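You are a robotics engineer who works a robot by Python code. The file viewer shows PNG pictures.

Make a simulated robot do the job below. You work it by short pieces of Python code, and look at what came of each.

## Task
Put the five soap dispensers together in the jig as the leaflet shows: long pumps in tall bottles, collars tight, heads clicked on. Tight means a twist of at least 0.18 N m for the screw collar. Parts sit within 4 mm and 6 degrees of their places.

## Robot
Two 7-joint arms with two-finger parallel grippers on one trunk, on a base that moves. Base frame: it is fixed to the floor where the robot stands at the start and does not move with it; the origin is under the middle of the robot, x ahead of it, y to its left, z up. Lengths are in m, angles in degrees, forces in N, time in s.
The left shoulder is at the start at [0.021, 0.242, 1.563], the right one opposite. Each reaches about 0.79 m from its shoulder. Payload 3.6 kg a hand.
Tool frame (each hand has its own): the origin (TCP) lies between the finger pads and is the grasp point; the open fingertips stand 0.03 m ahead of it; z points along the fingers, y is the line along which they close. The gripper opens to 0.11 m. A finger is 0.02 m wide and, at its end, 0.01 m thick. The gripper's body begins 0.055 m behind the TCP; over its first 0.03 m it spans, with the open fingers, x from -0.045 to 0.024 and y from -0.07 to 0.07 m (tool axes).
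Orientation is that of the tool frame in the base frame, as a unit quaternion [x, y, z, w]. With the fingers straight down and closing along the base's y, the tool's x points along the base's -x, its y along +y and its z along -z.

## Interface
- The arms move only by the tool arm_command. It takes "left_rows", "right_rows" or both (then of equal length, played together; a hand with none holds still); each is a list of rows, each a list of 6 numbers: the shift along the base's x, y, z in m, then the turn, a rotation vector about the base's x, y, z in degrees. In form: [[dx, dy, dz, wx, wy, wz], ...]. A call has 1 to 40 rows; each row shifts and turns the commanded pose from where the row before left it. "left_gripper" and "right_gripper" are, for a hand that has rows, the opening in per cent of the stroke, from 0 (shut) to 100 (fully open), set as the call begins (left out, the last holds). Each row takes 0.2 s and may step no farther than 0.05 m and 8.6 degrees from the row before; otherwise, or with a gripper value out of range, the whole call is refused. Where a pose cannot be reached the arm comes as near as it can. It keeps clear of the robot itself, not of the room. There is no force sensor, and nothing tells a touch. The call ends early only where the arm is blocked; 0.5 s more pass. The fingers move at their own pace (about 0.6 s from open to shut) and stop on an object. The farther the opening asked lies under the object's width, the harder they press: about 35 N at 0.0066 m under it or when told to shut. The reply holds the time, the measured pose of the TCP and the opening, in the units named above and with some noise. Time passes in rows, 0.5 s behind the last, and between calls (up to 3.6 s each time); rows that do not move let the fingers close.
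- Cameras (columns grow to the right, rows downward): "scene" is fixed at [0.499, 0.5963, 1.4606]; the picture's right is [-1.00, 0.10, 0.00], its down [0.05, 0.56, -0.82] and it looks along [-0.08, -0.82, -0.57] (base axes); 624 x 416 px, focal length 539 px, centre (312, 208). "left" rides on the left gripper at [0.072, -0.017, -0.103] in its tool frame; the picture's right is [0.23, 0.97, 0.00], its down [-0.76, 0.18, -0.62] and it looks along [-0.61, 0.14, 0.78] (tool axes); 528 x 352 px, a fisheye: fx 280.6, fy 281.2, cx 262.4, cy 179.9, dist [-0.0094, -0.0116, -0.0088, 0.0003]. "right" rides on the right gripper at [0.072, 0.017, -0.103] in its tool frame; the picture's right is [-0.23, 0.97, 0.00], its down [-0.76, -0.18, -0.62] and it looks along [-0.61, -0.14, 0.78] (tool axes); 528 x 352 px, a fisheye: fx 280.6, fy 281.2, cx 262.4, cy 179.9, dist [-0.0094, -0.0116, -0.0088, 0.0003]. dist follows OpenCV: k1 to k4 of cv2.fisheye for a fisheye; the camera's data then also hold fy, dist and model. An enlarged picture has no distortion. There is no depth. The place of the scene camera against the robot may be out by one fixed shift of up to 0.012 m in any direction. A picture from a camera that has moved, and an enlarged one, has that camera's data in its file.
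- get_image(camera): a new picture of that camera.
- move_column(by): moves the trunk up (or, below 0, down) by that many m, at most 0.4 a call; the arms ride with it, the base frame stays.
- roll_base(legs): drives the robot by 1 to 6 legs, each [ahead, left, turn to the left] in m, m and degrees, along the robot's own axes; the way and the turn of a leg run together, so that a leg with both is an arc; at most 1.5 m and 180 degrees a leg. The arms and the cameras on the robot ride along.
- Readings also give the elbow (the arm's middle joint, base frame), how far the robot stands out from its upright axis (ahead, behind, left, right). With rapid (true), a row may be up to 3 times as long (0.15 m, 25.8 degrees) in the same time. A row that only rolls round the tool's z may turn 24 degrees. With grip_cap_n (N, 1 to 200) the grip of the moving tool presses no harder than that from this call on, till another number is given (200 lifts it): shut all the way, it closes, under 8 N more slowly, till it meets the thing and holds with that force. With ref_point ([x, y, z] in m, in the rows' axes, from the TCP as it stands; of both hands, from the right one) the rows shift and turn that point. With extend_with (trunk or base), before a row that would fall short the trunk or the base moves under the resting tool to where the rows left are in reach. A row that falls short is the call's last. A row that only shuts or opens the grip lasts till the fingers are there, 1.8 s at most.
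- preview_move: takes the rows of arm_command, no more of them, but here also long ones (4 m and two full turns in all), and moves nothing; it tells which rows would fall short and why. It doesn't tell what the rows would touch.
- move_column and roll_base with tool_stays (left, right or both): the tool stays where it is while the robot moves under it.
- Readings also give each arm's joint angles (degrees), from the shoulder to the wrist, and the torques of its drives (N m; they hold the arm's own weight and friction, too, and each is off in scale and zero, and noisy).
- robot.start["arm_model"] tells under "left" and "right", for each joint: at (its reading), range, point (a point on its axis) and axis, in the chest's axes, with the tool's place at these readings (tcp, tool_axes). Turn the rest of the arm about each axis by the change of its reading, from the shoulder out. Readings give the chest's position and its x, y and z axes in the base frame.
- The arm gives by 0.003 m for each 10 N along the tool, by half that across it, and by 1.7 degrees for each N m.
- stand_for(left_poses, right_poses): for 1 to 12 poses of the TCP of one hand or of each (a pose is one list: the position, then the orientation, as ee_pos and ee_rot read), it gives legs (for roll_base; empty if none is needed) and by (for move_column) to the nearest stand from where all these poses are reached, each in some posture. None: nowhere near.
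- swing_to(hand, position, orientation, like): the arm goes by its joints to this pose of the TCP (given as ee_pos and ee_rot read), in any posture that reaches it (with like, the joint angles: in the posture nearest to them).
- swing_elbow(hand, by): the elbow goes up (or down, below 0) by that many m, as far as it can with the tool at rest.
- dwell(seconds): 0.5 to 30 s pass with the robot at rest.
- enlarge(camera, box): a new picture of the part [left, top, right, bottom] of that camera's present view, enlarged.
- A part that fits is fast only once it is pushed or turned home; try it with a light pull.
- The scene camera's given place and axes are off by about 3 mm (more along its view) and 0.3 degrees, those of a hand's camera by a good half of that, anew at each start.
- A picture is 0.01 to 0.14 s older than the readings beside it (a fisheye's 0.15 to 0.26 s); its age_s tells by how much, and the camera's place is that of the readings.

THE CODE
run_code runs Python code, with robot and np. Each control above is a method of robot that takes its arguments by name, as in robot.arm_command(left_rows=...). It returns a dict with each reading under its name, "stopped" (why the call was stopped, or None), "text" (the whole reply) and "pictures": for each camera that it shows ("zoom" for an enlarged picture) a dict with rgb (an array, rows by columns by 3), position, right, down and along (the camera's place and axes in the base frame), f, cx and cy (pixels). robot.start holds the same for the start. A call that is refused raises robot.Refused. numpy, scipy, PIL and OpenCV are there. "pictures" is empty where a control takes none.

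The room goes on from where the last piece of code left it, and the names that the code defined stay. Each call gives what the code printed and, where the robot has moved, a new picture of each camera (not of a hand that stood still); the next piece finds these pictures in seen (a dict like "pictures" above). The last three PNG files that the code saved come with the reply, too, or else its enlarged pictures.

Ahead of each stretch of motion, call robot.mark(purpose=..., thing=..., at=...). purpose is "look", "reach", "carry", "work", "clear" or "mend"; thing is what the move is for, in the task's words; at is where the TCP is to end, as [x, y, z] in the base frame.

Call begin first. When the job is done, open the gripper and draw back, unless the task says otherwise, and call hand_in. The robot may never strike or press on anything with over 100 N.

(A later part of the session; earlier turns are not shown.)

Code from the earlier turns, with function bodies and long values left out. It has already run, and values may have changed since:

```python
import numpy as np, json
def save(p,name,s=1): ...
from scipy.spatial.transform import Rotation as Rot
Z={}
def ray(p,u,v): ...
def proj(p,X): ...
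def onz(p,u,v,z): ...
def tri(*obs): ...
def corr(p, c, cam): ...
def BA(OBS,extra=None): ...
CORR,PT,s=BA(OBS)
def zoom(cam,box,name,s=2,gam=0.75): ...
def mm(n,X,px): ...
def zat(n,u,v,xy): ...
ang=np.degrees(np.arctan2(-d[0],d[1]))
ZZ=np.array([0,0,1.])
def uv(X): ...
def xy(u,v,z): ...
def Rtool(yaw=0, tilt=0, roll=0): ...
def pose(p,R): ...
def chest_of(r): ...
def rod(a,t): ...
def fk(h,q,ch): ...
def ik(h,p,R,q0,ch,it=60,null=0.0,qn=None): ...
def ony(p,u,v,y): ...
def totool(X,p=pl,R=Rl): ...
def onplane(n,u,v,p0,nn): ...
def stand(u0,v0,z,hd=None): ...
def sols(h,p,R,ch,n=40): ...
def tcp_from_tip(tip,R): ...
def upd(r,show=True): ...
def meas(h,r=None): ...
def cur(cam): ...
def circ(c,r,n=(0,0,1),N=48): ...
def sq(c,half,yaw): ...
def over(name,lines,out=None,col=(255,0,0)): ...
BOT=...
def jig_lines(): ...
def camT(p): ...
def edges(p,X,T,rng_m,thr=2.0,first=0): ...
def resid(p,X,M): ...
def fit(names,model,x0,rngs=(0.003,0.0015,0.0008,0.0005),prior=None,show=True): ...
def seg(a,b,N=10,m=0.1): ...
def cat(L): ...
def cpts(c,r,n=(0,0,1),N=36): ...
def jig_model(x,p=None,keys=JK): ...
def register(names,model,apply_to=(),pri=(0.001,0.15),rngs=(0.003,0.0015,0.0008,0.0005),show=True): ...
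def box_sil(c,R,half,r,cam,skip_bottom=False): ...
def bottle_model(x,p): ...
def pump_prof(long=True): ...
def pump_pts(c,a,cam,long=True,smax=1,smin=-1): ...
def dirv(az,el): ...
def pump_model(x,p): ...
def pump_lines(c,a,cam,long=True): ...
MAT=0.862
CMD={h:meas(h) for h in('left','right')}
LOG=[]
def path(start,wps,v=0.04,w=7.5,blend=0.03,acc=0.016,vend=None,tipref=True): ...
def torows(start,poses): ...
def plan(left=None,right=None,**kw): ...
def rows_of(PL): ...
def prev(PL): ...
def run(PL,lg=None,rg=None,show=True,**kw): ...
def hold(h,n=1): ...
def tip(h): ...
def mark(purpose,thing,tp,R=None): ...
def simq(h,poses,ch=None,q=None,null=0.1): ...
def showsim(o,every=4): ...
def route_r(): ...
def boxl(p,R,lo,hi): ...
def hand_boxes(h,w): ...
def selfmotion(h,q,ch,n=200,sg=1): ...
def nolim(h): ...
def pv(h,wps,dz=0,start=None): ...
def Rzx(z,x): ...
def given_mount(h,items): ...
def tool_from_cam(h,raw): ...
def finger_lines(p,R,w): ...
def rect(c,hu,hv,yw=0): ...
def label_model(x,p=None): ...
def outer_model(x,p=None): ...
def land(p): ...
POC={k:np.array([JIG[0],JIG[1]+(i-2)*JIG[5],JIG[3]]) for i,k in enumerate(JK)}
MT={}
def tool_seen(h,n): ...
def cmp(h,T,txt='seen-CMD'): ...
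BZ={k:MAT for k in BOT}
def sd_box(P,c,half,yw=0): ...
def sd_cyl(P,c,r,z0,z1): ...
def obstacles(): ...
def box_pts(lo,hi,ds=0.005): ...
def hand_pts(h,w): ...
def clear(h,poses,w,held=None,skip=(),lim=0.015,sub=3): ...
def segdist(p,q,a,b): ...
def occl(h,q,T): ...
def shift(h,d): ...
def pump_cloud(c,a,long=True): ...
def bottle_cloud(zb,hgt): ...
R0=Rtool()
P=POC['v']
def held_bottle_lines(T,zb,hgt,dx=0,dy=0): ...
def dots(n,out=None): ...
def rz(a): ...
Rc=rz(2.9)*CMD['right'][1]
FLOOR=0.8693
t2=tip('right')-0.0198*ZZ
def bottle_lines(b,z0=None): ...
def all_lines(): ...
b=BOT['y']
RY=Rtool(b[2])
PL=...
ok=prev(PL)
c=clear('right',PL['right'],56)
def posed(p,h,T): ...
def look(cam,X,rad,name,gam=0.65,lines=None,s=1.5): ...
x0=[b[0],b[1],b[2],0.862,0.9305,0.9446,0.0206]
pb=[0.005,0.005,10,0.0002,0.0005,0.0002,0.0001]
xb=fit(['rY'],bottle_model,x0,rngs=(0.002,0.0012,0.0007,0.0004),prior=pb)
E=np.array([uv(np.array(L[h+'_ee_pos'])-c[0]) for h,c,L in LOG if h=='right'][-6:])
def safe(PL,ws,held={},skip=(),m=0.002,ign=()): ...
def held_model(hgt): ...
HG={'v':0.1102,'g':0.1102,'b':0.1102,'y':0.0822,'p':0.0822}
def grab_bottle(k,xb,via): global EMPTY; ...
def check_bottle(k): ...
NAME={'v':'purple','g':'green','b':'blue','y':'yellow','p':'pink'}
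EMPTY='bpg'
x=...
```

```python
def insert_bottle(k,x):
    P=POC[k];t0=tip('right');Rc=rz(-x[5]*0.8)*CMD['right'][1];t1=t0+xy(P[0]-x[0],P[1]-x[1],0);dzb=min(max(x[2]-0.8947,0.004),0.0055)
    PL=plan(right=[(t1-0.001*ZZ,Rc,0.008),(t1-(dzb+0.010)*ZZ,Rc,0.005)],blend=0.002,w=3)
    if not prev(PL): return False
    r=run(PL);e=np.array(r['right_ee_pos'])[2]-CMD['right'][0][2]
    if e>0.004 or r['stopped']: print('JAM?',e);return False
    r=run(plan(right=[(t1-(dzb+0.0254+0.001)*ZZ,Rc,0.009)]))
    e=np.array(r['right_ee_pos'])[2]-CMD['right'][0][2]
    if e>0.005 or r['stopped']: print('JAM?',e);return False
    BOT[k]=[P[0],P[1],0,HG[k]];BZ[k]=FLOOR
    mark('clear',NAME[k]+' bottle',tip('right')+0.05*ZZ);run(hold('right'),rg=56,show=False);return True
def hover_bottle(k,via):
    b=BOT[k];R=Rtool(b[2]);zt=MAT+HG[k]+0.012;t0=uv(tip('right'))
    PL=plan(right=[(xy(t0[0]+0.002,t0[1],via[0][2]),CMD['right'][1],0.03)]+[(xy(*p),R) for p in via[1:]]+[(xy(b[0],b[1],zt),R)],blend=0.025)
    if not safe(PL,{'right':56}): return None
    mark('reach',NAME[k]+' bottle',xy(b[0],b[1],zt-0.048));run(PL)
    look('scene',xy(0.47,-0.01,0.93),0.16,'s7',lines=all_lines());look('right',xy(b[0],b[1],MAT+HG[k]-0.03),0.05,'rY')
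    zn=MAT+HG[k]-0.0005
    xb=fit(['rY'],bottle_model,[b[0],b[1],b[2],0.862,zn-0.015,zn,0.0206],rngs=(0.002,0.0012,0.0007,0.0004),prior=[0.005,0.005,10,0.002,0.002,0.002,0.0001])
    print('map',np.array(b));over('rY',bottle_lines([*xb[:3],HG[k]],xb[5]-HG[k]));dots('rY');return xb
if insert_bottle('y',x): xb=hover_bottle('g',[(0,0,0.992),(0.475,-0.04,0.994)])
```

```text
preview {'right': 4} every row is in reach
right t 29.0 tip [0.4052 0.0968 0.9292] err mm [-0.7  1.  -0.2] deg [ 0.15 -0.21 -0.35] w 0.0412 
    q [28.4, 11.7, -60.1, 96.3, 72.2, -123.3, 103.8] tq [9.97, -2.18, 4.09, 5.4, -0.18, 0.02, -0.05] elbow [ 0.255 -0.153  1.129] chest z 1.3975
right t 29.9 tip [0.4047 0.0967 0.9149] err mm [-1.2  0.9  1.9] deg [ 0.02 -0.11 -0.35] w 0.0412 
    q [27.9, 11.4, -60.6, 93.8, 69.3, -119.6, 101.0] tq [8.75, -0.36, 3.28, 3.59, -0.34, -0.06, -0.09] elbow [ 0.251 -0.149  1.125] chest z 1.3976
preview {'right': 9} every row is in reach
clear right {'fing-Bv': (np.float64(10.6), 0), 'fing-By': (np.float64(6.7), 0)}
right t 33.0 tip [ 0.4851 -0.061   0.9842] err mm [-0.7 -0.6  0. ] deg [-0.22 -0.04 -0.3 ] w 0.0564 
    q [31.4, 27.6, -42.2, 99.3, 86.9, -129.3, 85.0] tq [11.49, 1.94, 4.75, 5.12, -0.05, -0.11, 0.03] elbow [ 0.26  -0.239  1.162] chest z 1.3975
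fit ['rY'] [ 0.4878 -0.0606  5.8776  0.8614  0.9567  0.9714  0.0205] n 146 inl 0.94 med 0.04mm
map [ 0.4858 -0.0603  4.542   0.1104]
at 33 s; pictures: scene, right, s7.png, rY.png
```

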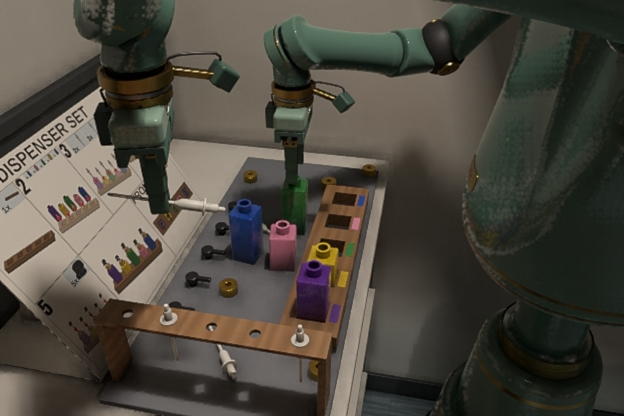

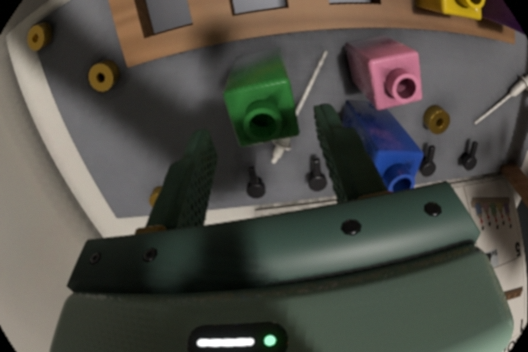

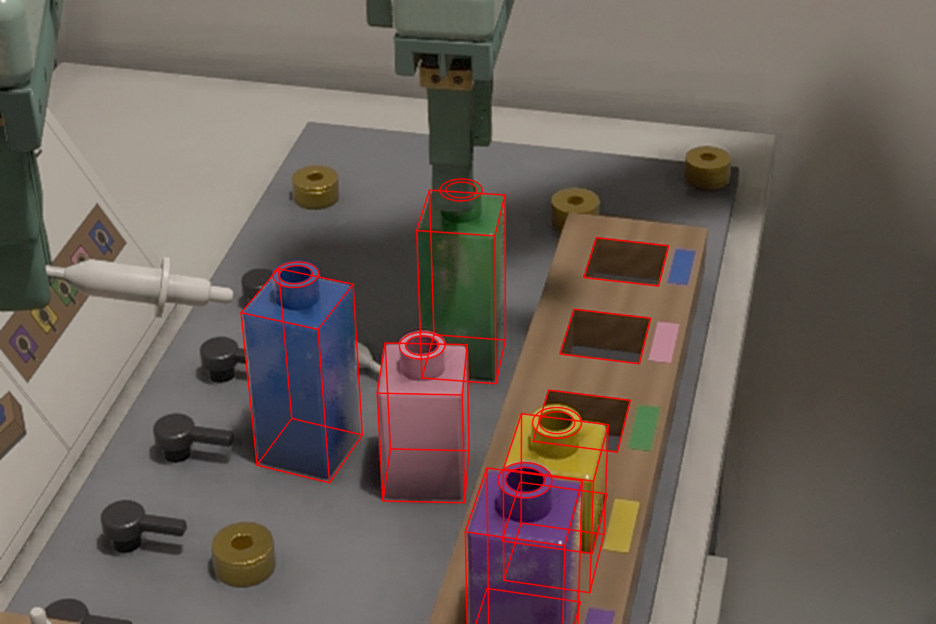

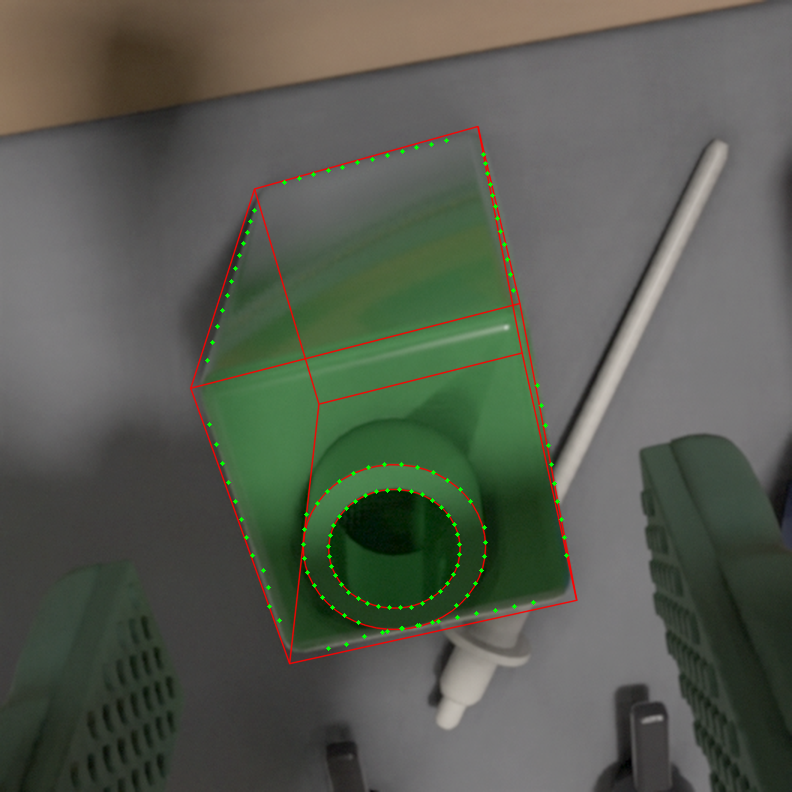

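```python
EMPTY='bp'
if grab_bottle('g',xb,[(0.425,-0.035,1)]): x=check_bottle('g')
```

```text
preview {'right': 4} every row is in reach
clear right {'fing-Bg': (np.float64(6.7), 3)}
right t 35.3 tip [ 0.4891 -0.06    0.9373] err mm [1.2 0.7 1.1] deg [-0.2  -0.16 -0.03] w 0.041 
    q [27.9, 24.8, -41.6, 92.3, 75.9, -119.4, 73.2] tq [11.92, 1.89, 4.5, 5.17, 0.0, -0.02, -0.02] elbow [ 0.249 -0.224  1.146] chest z 1.3974
preview {'right': 7} every row is in reach
clear right {'held-mat': (np.float64(3.2), 0), 'held-jig': (np.float64(1.4), 2)}
right t 37.1 tip [0.4052 0.0217 0.973 ] err mm [0.1 0.1 0.1] deg [-0.13  0.1  -0.04] w 0.041 
    q [25.5, 21.6, -50.8, 110.4, 85.2, -136.7, 108.8] tq [9.29, 0.5, 4.06, 5.65, -0.05, 0.06, -0.03] elbow [ 0.236 -0.205  1.132] chest z 1.3968
fit ['r9', 'r11'] [ 0.4041  0.0225  0.8978  0.294   0.188  -1.0508] n 151 inl 0.97 med 0.05mm
in CMD frame, mm [-1.0222  0.7674]
reg ['r9', 'r12', 'r13'] [ 0.66  2.33 -1.95] [ 0.337 -0.261 -0.1  ] n 309 med 0.05
seen-CMD right tip mm [-0.18 -0.03  2.55] deg [-0.18  0.39 -0.08]
fit ['s8', 'r9', 'r11'] [ 0.4034  0.0223  0.9003  0.1523  0.5897 -1.0667] n 229 inl 0.75 med 0.09mm
offset mm [-1.7163  0.5777] yaw -1.0666819514262886
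at 37 s; pictures: scene, right, s8.png, r9.png
```

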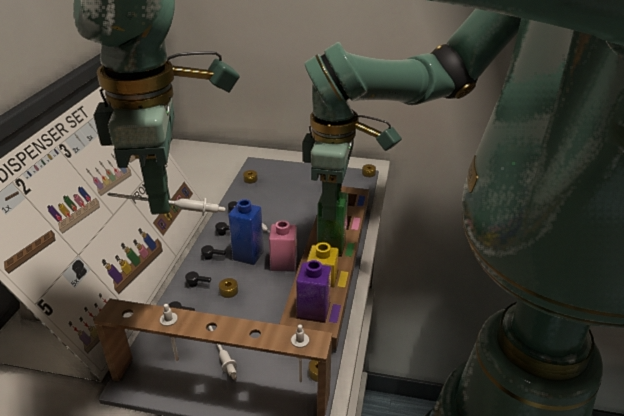

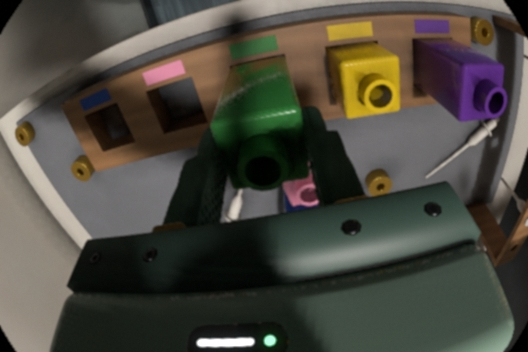

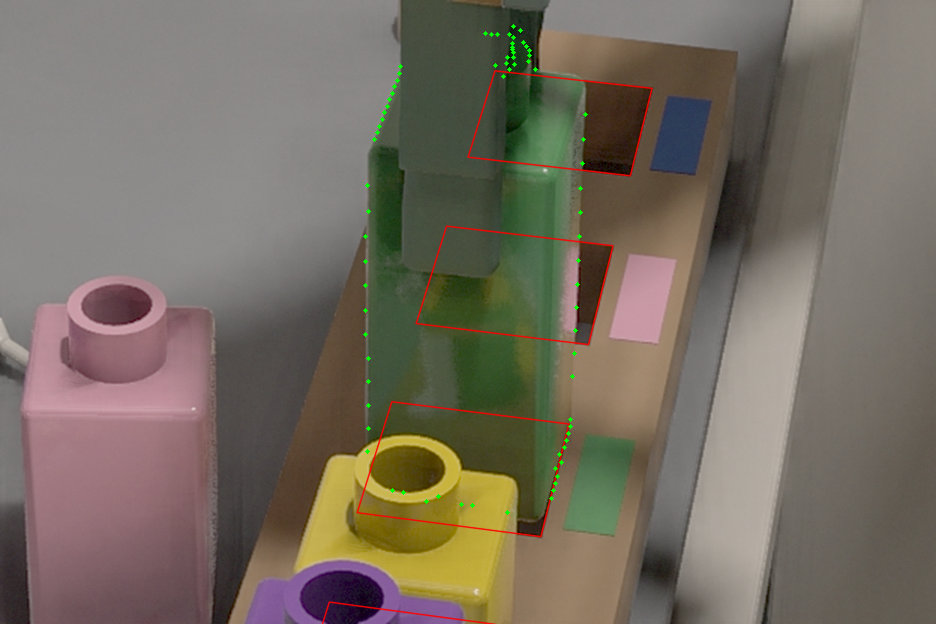

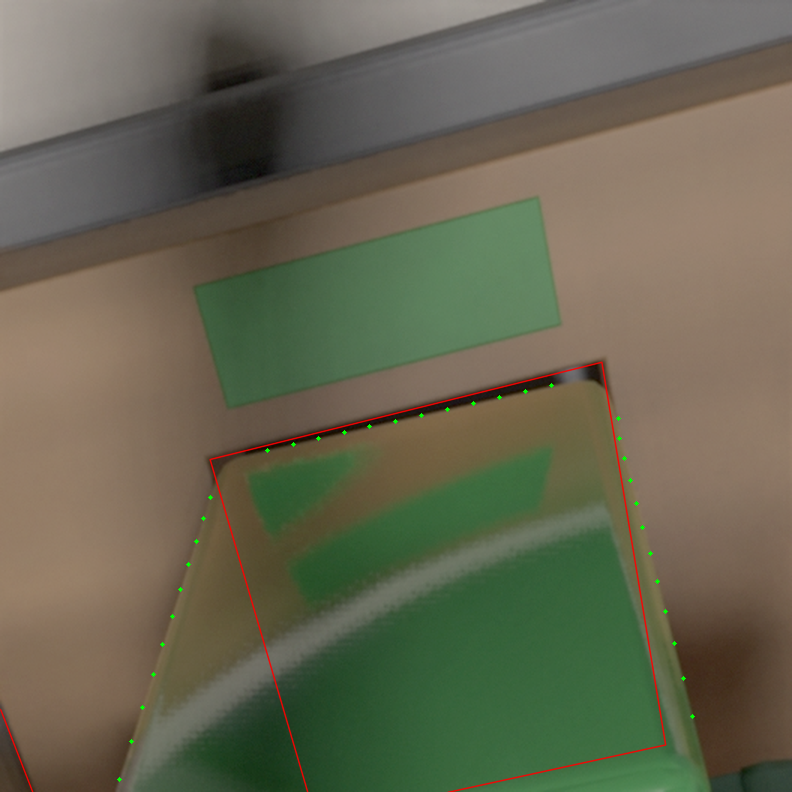

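```python
if insert_bottle('g',x): xb=hover_bottle('p',[(0,0,0.992),(0.482,0.04,0.992)])
```

```text
preview {'right': 5} every row is in reach
right t 38.5 tip [0.4051 0.0221 0.9575] err mm [-1.6  1.1  0.1] deg [-0.15  0.21 -0.44] w 0.041 
    q [24.1, 21.2, -50.6, 108.1, 80.6, -132.6, 103.6] tq [9.9, -0.22, 4.17, 5.55, -0.03, 0.03, -0.03] elbow [ 0.234 -0.202  1.126] chest z 1.3968
right t 39.5 tip [0.406  0.0221 0.943 ] err mm [-0.9  1.1  2. ] deg [-0.21 -0.15 -0.32] w 0.041 
    q [23.0, 20.8, -50.8, 106.1, 76.5, -128.8, 100.0] tq [7.52, 0.67, 2.4, 3.22, 0.15, 0.08, 0.06] elbow [ 0.227 -0.202  1.125] chest z 1.398
preview {'right': 7} every row is in reach
clear right {'fing-Bg': (np.float64(6.7), 0)}
right t 41.9 tip [0.4816 0.041  0.9564] err mm [-0.5 -0.7  0.2] deg [-0.17 -0.28 -0.3 ] w 0.0561 
    q [32.9, 12.9, -48.6, 89.7, 76.5, -126.5, 83.4] tq [11.66, -0.71, 3.87, 5.6, -0.06, 0.06, -0.01] elbow [ 0.276 -0.16   1.144] chest z 1.3974
fit ['rY'] [ 0.4827  0.0418 10.0375  0.8596  0.9273  0.9415  0.0207] n 150 inl 0.99 med 0.06mm
map [0.482  0.0418 9.7121 0.0826]
at 42 s; pictures: scene, right, s7.png, rY.png
```

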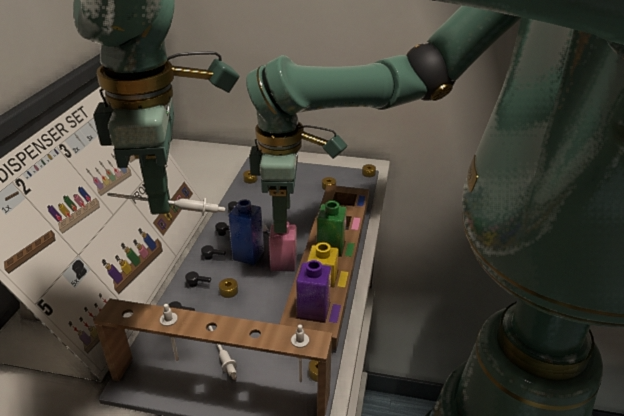

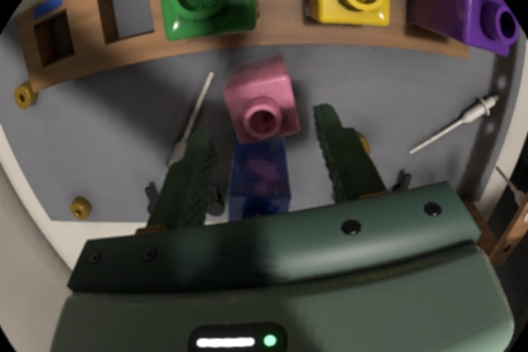

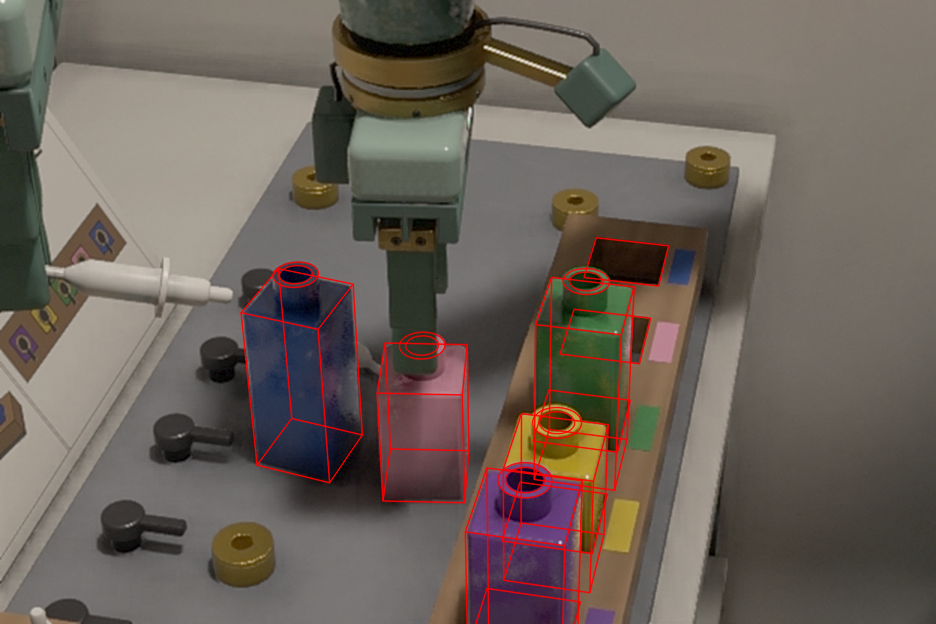

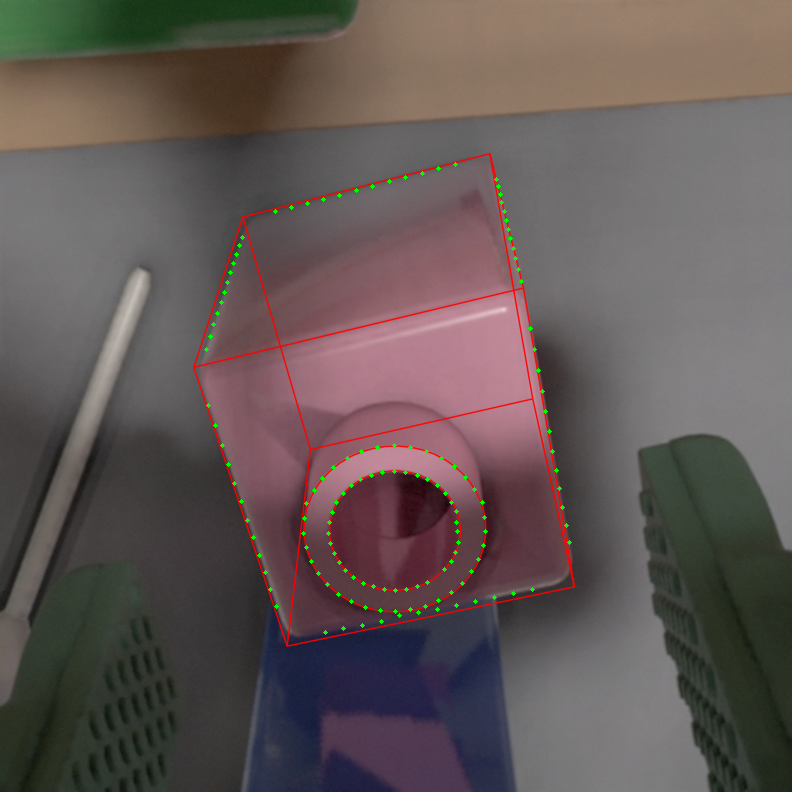

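```python
import inspect
def grab_bottle(k,xb,via):
    R=Rtool(xb[2]);zg=MAT+HG[k]-0.015-0.021;tg=xy(xb[0],xb[1],zg)
    PL=plan(right=[(tg,R,0.025)])
    if not safe(PL,{'right':56}): return False
    mark('reach',NAME[k]+' bottle',tg);run(PL,show=False);r=run(hold('right'),rg=0)
    if not 0.039<r['right_grip_width']<0.044: print('grip?');return False
    P=POC[k];zh=zg+0.8947-MAT+0.003;zb=zg+0.03-MAT
    PL=plan(right=[(tg+0.04*ZZ,R,0.025)]+[(xy(u,v,zh+0.009),Rtool(yw)) for u,v,yw in via]+[(xy(P[0],P[1],zh+0.007),R0),(xy(P[0],P[1],zh),R0,0.012)],blend=0.025)
    if not safe(PL,{'right':42},{'right':bottle_cloud(zb,HG[k]-0.015)},skip=('B'+k,),m=0.002,ign=('held-mat',)): return False
    mark('carry',NAME[k]+' bottle',xy(P[0],P[1],zh-0.0294));run(PL);return True
EMPTY='b'
if grab_bottle('p',xb,[(0.475,-0.04,3),(0.44,-0.055,0)]): x=check_bottle('p')
```

```text
preview {'right': 4} every row is in reach
clear right {'fing-Bp': (np.float64(7.3), 3)}
right t 44.0 tip [0.4822 0.0423 0.9081] err mm [-0.6  0.4 -0.1] deg [ 0.05 -0.22 -0.16] w 0.0416 
    q [31.0, 12.0, -50.4, 82.0, 67.2, -114.0, 73.5] tq [11.6, -0.91, 3.58, 5.74, -0.04, 0.02, 0.0] elbow [ 0.27  -0.154  1.136] chest z 1.3974
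preview {'right': 8} every row is in reach
clear right {'held-mat': (np.float64(3.4), 0), 'held-jig': (np.float64(3.0), 7)}
right t 46.0 tip [ 0.4042 -0.0527  0.9438] err mm [-0.8  0.2 -0.1] deg [0.1  0.13 0.08] w 0.0416 
    q [17.8, 30.8, -42.7, 111.2, 78.1, -125.0, 91.5] tq [8.63, 2.66, 4.42, 5.05, -0.02, 0.03, -0.04] elbow [ 0.198 -0.253  1.139] chest z 1.397
fit ['r9', 'r11'] [ 0.4053 -0.0522  0.897   0.4037  0.3841 -0.221 ] n 152 inl 0.89 med 0.05mm
in CMD frame, mm [0.2031 0.7758]
reg ['r9', 'r12', 'r13'] [ 0.83  2.84 -3.27] [ 0.003 -0.068  0.264] n 226 med 0.07
seen-CMD right tip mm [0.35 0.71 4.32] deg [ 0.11 -0.02 -0.25]
fit ['s8', 'r9', 'r11'] [ 0.4044 -0.0516  0.898   0.1042  0.5809 -0.4433] n 162 inl 0.80 med 0.13mm
offset mm [-0.7137  1.3282] yaw -0.4433170798114011
at 46 s; pictures: scene, right, s8.png, r9.png
```

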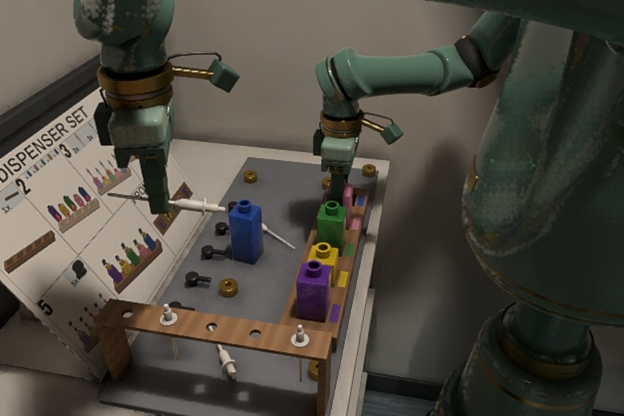

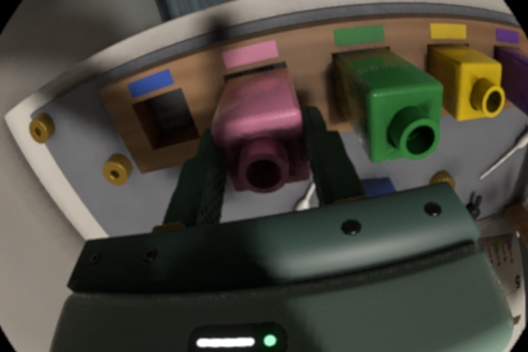

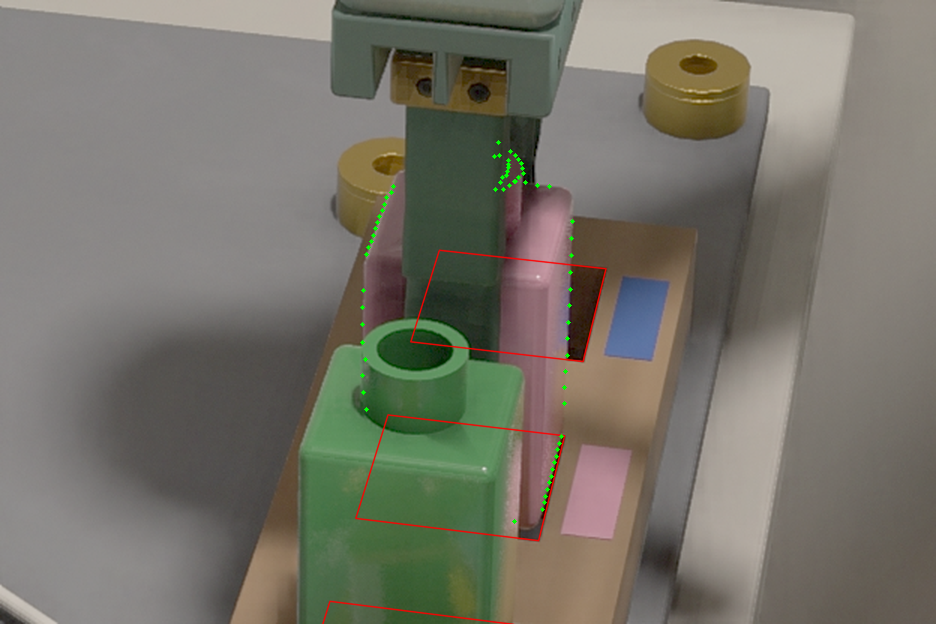

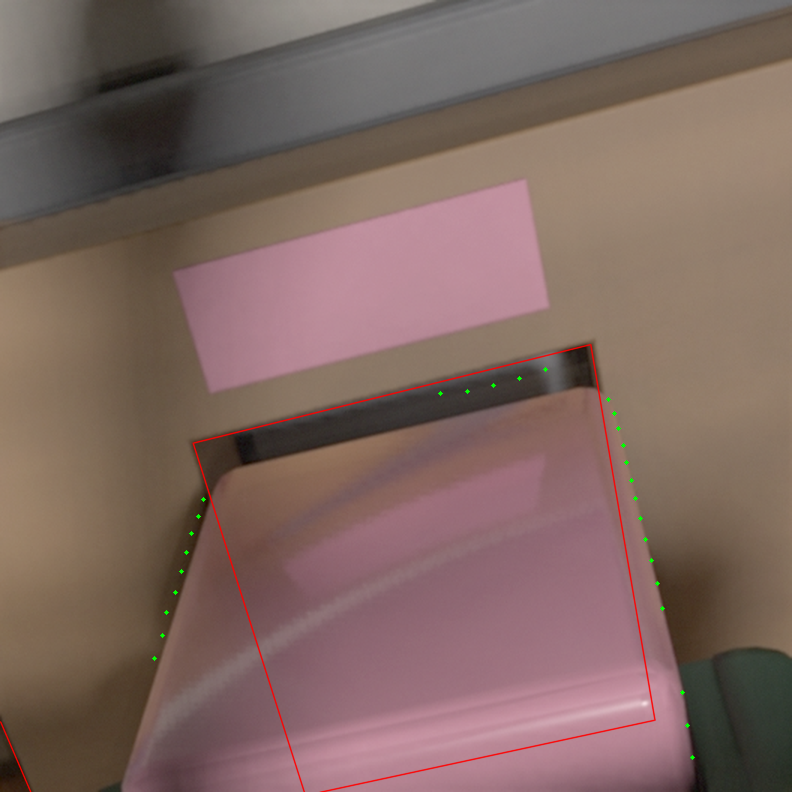

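```python
def carry_over(h,n,X):
    "a point found in the CMD-posed picture, moved to the registered picture"
    c0,M0=camT(posed(Z[n],h,Z[n]['cmd'][h]));c1,M1=camT(Z[n]);return c1+M1@M0.T@(np.array(X)-c0),Rot.from_matrix(M1@M0.T)
def refit_bottle(k,xh):
    P=POC[k];X,dR=carry_over('right','r9',xy(*xh[:3]));x0=np.r_[uv(X),xh[3:6]+uv(dR.as_rotvec(degrees=True))];print('start',x0)
    x=fit(['r9','r11'],held_model(HG[k]),x0,rngs=(0.001,0.0007,0.0004),prior=[0.003,0.003,0.002,0.3,0.3,3]);print('hand only mm',(x[:2]-P[:2])*1000)
    x=fit(['s8','r9','r11'],held_model(HG[k]),x,rngs=(0.001,0.0007,0.0004),prior=[0.003,0.003,0.002,0.3,0.3,3])
    print('offset mm',(x[:2]-P[:2])*1000,'yaw',x[5])
    for n in('s8','r9'): over(n,jig_lines());dots(n)
    return x
x=refit_bottle('p',np.array([0.4053,-0.0522,0.897,0.4037,0.3841,-0.221]))
def check_bottle(k):
    P=POC[k]
    look('scene',xy(P[0],P[1],0.94),0.07,'s8',gam=0.5)
    look('right',xy(P[0]-0.02,P[1],0.90),0.036,'r9',gam=0.6);look('right',xy(P[0],P[1],0.9+HG[k]-0.01),0.03,'r11',gam=0.5)
    ns=['r9']
    for j,dv in enumerate((-0.06,0.1)):
        look('right',xy(P[0]-0.01,P[1]+dv,0.895),0.06,'r1%d'%(j+2));ns.append('r1%d'%(j+2))
    xh=fit(['r9','r11'],held_model(HG[k]),[P[0],P[1],0.8977,0,0,0],rngs=(0.002,0.0012,0.0007,0.0004),prior=[0.003,0.003,0.002,0.3,0.3,3])
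    register(ns,land,['r11'],pri=(0.001,0.1));cmp('right',tool_seen('right','r9'))
    return refit_bottle(k,xh)
```

```text
start [ 0.4057 -0.0514  0.9013  0.5124  0.3627 -0.4697]
fit ['r9', 'r11'] [ 0.4057 -0.0514  0.9013  0.5286  0.3782 -0.4538] n 152 inl 0.89 med 0.04mm
hand only mm [0.5687 1.5848]
fit ['s8', 'r9', 'r11'] [ 0.4057 -0.0514  0.9012  0.5361  0.4127 -0.4027] n 205 inl 0.75 med 0.07mm
offset mm [0.5862 1.5847] yaw -0.40265256728640825
at 46 s; pictures: s8.png, r9.png
```

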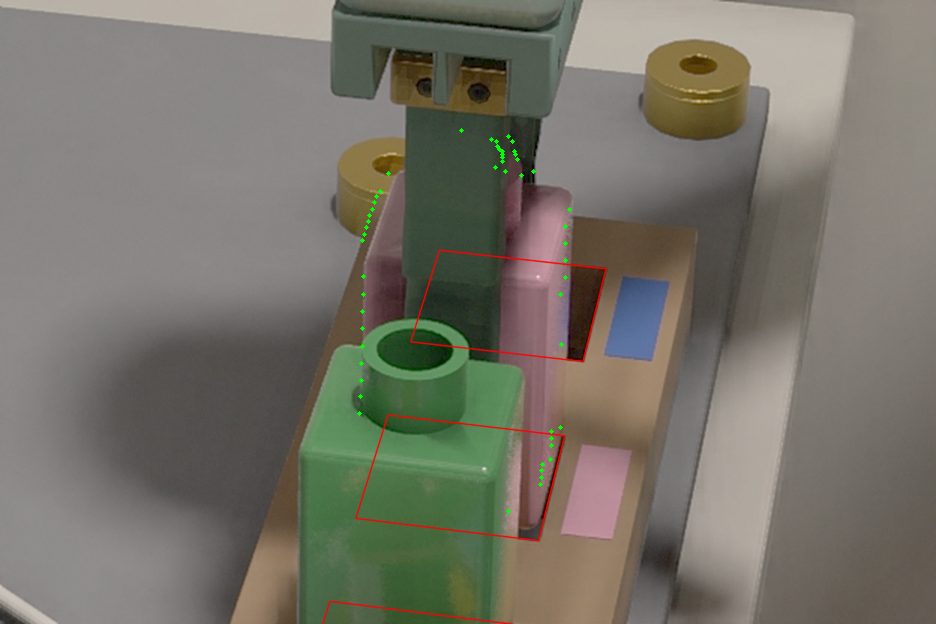

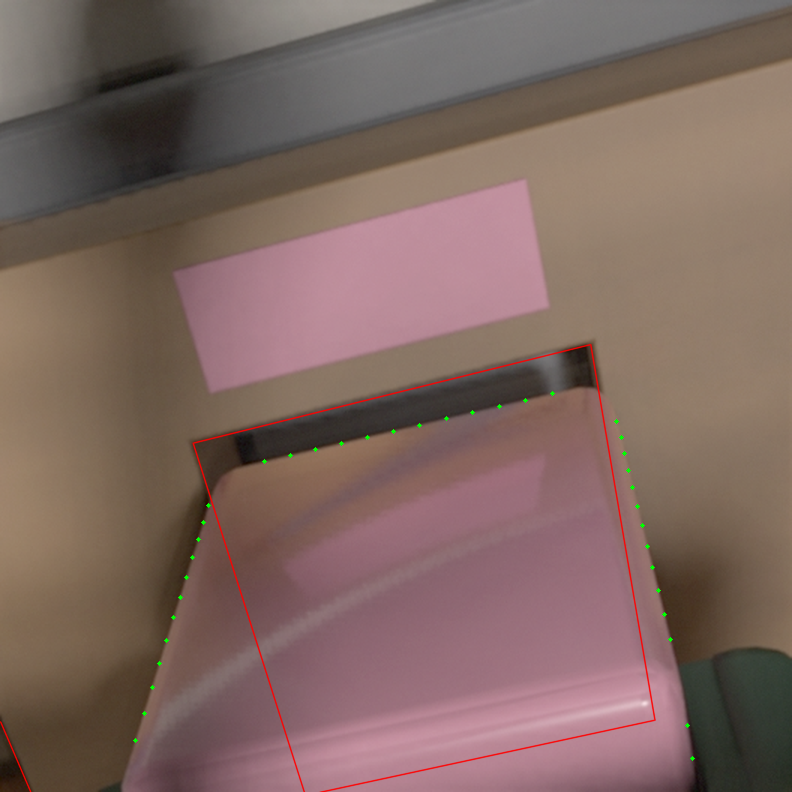

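```python
print(Z['r9']['age_s'],Z['s8']['age_s'])
upd(robot.dwell(seconds=0.5),False)
x=check_bottle('p')
```

```text
0.243 0.038
fit ['r9', 'r11'] [ 0.4053 -0.0522  0.897   0.4131  0.3947 -0.1784] n 150 inl 0.90 med 0.05mm
reg ['r9', 'r12', 'r13'] [-0.01  0.2  -1.68] [ 0.007 -0.015  0.225] n 247 med 0.07
seen-CMD right tip mm [-0.86  0.25  1.43] deg [ 0.13 -0.02 -0.19]
start [ 0.4044 -0.0518  0.8985  0.5396  0.3726 -0.3639]
fit ['r9', 'r11'] [ 0.4044 -0.0518  0.8984  0.5491  0.3897 -0.3897] n 149 inl 0.90 med 0.05mm
hand only mm [-0.6883  1.1455]
fit ['s8', 'r9', 'r11'] [ 0.4046 -0.052   0.8978  0.5081  0.6437 -0.645 ] n 215 inl 0.85 med 0.09mm
offset mm [-0.5466  1.0045] yaw -0.6450333168330789
at 47 s; pictures: scene, s8.png, r9.png
```

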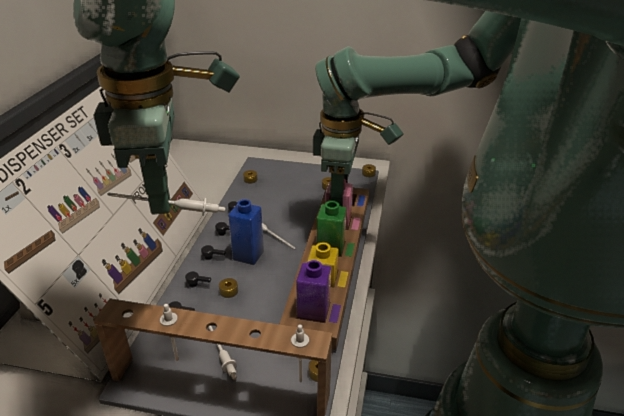

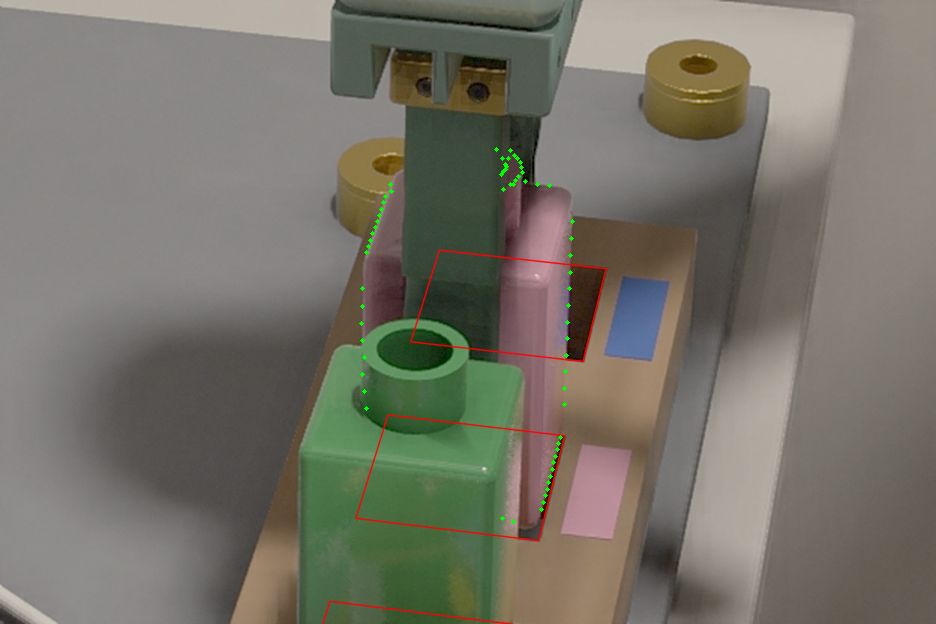

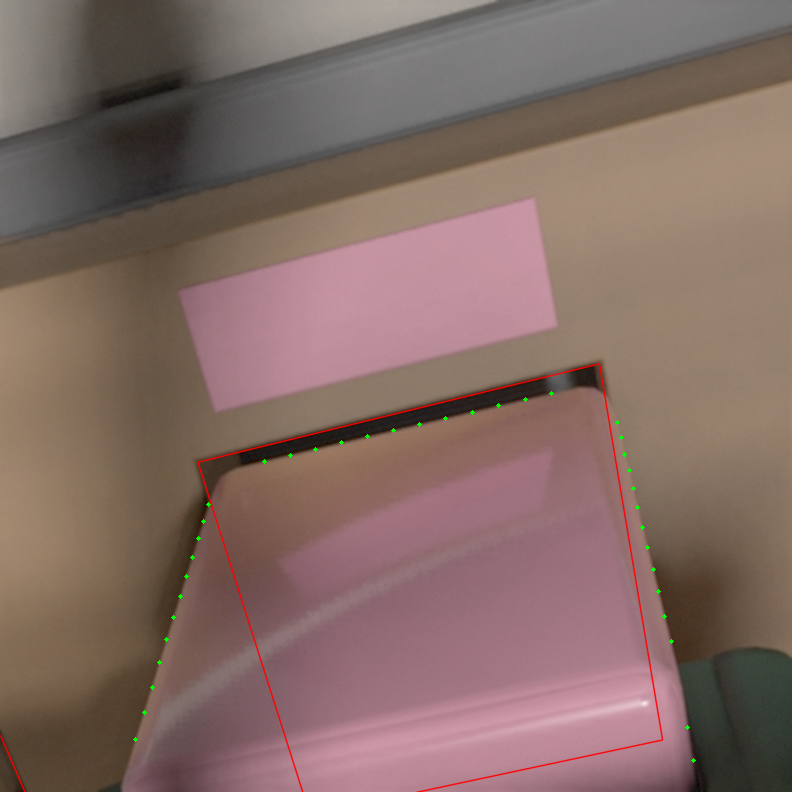

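```python
def settle(PL,n=2): 
    m=max(len(v) for v in PL.values());return {h:v+[v[-1]]*(m-len(v)+n) for h,v in PL.items()}
def insert_bottle(k,x):
    P=POC[k];t0=tip('right');Rc=rz(-x[5]*0.8)*CMD['right'][1];t1=t0+xy(P[0]-x[0],P[1]-x[1],0);dzb=min(max(x[2]-0.8947,0.002),0.0045)
    PL=plan(right=[(t1-0.0005*ZZ,Rc,0.008),(t1-(dzb+0.010)*ZZ,Rc,0.004)],blend=0.001,w=3)
    if not prev(PL): return False
    r=run(PL);e=np.array(r['right_ee_pos'])[2]-CMD['right'][0][2]
    if e>0.004 or r['stopped']: print('JAM?',e);return False
    r=run(plan(right=[(t1-(dzb+0.0254+0.001)*ZZ,Rc,0.009)]))
    e=np.array(r['right_ee_pos'])[2]-CMD['right'][0][2]
    if e>0.005 or r['stopped']: print('JAM?',e);return False
    BOT[k]=[P[0],P[1],0,HG[k]];BZ[k]=FLOOR
    mark('clear',NAME[k]+' bottle',tip('right')+0.05*ZZ);run(hold('right'),rg=56,show=False);return True
def hover_bottle(k,via):
    b=BOT[k];R=Rtool(b[2]);zt=MAT+HG[k]+0.012;t0=uv(tip('right'))
    PL=settle(plan(right=[(xy(t0[0]+0.002,t0[1],via[0][2]),CMD['right'][1],0.03)]+[(xy(*p),R) for p in via[1:]]+[(xy(b[0],b[1],zt),R)],blend=0.025))
    if not safe(PL,{'right':56}): return None
    mark('reach',NAME[k]+' bottle',xy(b[0],b[1],zt-0.048));run(PL)
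    look('scene',xy(0.47,-0.01,0.93),0.16,'s7',lines=all_lines());look('right',xy(b[0],b[1],MAT+HG[k]-0.03),0.05,'rY')
    zn=MAT+HG[k]-0.0005
    xb=fit(['rY'],bottle_model,[b[0],b[1],b[2],0.862,zn-0.015,zn,0.0206],rngs=(0.002,0.0012,0.0007,0.0004),prior=[0.005,0.005,10,0.002,0.002,0.002,0.0001])
    print('map',np.array(b));over('rY',bottle_lines([*xb[:3],HG[k]],xb[5]-HG[k]));dots('rY');return xb
if insert_bottle('p',x): xb=hover_bottle('b',[(0,0,0.975),(0.47,-0.03,0.99),(0.54,0.028,0.988)])
```

```text
preview {'right': 5} every row is in reach
right t 47.8 tip [ 0.4059 -0.0535  0.9312] err mm [0.3 0.4 0.4] deg [0.1  0.13 0.01] w 0.0416 
    q [16.9, 30.4, -42.8, 109.2, 75.2, -121.8, 88.1] tq [8.31, 2.6, 4.02, 5.5, -0.08, 0.02, -0.03] elbow [ 0.195 -0.252  1.134] chest z 1.397
right t 49.0 tip [ 0.4057 -0.0542  0.9168] err mm [ 0.1 -0.2  2.4] deg [0.   0.   0.01] w 0.0416 
    q [15.4, 29.1, -42.0, 106.7, 71.3, -118.9, 84.5] tq [7.74, 2.75, 3.01, 4.3, -0.19, -0.18, 0.02] elbow [ 0.187 -0.243  1.129] chest z 1.3976
preview {'right': 11} every row is in reach
clear right {'fing-Bg': (np.float64(11.0), 0), 'fing-Bp': (np.float64(6.3), 0)}
right t 51.9 tip [0.5465 0.036  0.9853] err mm [-0.3  1.8  1.1] deg [-0.1  -0.24  0.06] w 0.0564 
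    q [41.6, 8.8, -44.5, 76.8, 77.6, -126.3, 93.4] tq [13.93, -0.81, 3.94, 5.57, -0.07, 0.06, -0.06] elbow [ 0.317 -0.14   1.175] chest z 1.3975
fit ['rY'] [ 0.5491  0.0342 -8.3651  0.8548  0.9582  0.9713  0.0202] n 141 inl 0.96 med 0.05mm
map [ 0.5467  0.0342 -8.1415  0.1104]
at 52 s; pictures: scene, right, s7.png, rY.png
```

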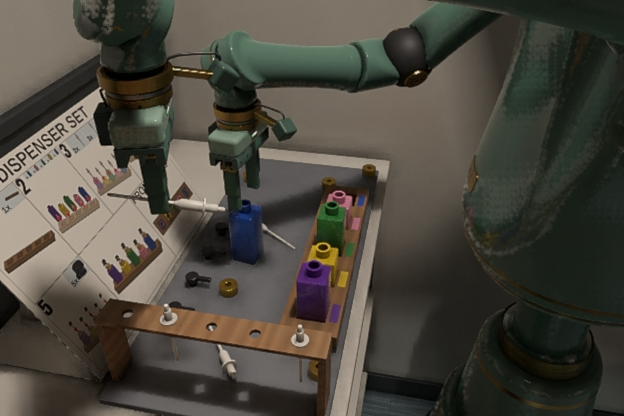

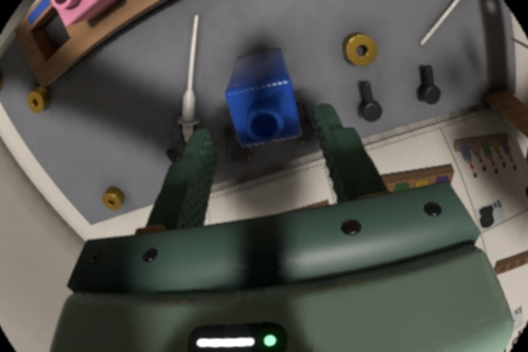

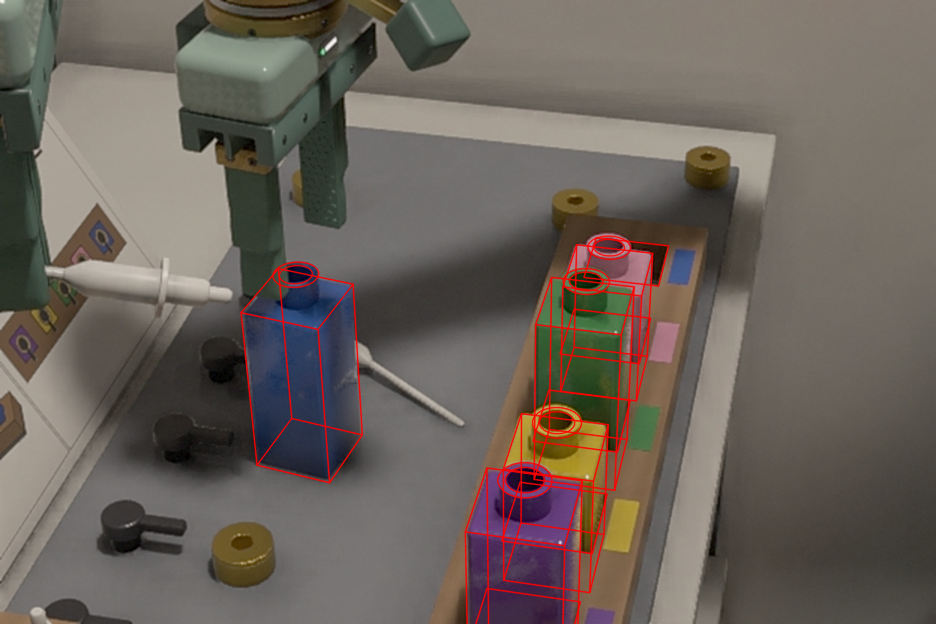

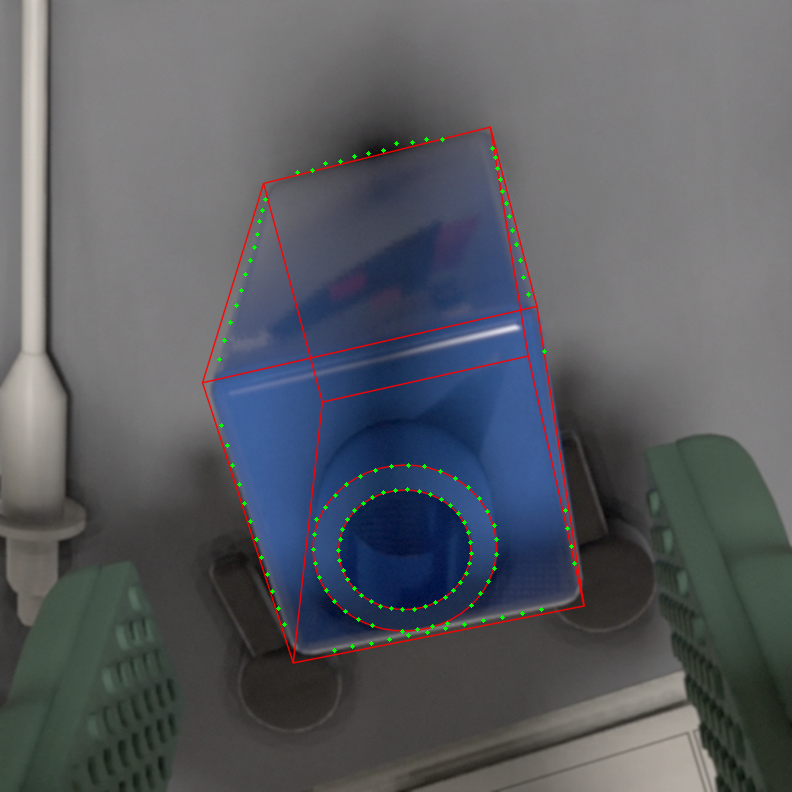

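```python
look('right',xy(0.53,-0.035,0.87),0.06,'rC');look('right',xy(0.56,0.125,0.87),0.06,'rc4')
def grab_bottle(k,xb,via):
    R=Rtool(xb[2]);zg=MAT+HG[k]-0.015-0.021;tg=xy(xb[0],xb[1],zg)
    PL=plan(right=[(tg,R,0.025)])
    if not safe(PL,{'right':56}): return False
    mark('reach',NAME[k]+' bottle',tg);run(PL,show=False);r=run(hold('right'),rg=0)
    if not 0.039<r['right_grip_width']<0.044: print('grip?');return False
    P=POC[k];zh=zg+0.8947-MAT+0.003;zb=zg+0.03-MAT
    PL=settle(plan(right=[(tg+0.04*ZZ,R,0.025)]+[(xy(u,v,zh+0.009),Rtool(yw)) for u,v,yw in via]+[(xy(P[0],P[1],zh+0.007),R0),(xy(P[0],P[1],zh),R0,0.012)],blend=0.025))
    if not safe(PL,{'right':42},{'right':bottle_cloud(zb,HG[k]-0.015)},skip=('B'+k,),m=0.002,ign=('held-mat',)): return False
    mark('carry',NAME[k]+' bottle',xy(P[0],P[1],zh-0.0294));run(PL);return True
EMPTY='';xb[0]=0.548
if grab_bottle('b',xb,[(0.47,-0.115,-2),(0.44,-0.128,0)]): x=check_bottle('b')
```

```text
preview {'right': 4} every row is in reach
clear right {'fing-Bb': (np.float64(7.1), 3)}
right t 54.7 tip [0.5472 0.0348 0.9382] err mm [-0.7  0.6  2. ] deg [-0.01  0.11 -0.44] w 0.0407 
    q [40.1, 7.4, -46.2, 68.5, 69.1, -113.9, 84.4] tq [14.01, -1.64, 3.41, 4.97, -0.08, 0.03, -0.01] elbow [ 0.313 -0.136  1.168] chest z 1.3976
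preview {'right': 12} every row is in reach
clear right {'held-mat': (np.float64(3.5), 0), 'held-h3': (np.float64(10.8), 0), 'held-jig': (np.float64(3.0), 9)}
right t 57.8 tip [ 0.4048 -0.1266  0.973 ] err mm [-0.3  1.1  1.1] deg [ 0.02 -0.11 -0.51] w 0.0407 
    q [14.2, 41.3, -33.3, 116.5, 85.5, -124.5, 86.3] tq [8.62, 5.23, 4.82, 4.53, 0.07, -0.09, 0.04] elbow [ 0.181 -0.305  1.165] chest z 1.3975
fit ['r9', 'r11'] [ 0.4051 -0.127   0.8973  0.1756  0.7057  0.5051] n 145 inl 0.92 med 0.06mm
reg ['r9', 'r12', 'r13'] [-0.25 -0.84 -2.53] [ 0.012 -0.299  0.522] n 167 med 0.07
seen-CMD right tip mm [-2.38 -0.27  1.44] deg [ 0.09 -0.01 -0.59]
start [ 0.4027 -0.1272  0.8987  0.2674  0.6971 -0.0898]
fit ['r9', 'r11'] [ 0.4028 -0.1272  0.8987  0.2916  0.7016 -0.0693] n 144 inl 0.91 med 0.06mm
hand only mm [-2.3497  0.4888]
fit ['s8', 'r9', 'r11'] [ 0.4028 -0.1271  0.899   0.2727  0.561  -0.0551] n 200 inl 0.76 med 0.10mm
offset mm [-2.2976  0.4919] yaw -0.055095948422784084
at 58 s; pictures: scene, right, s8.png, r9.png
```

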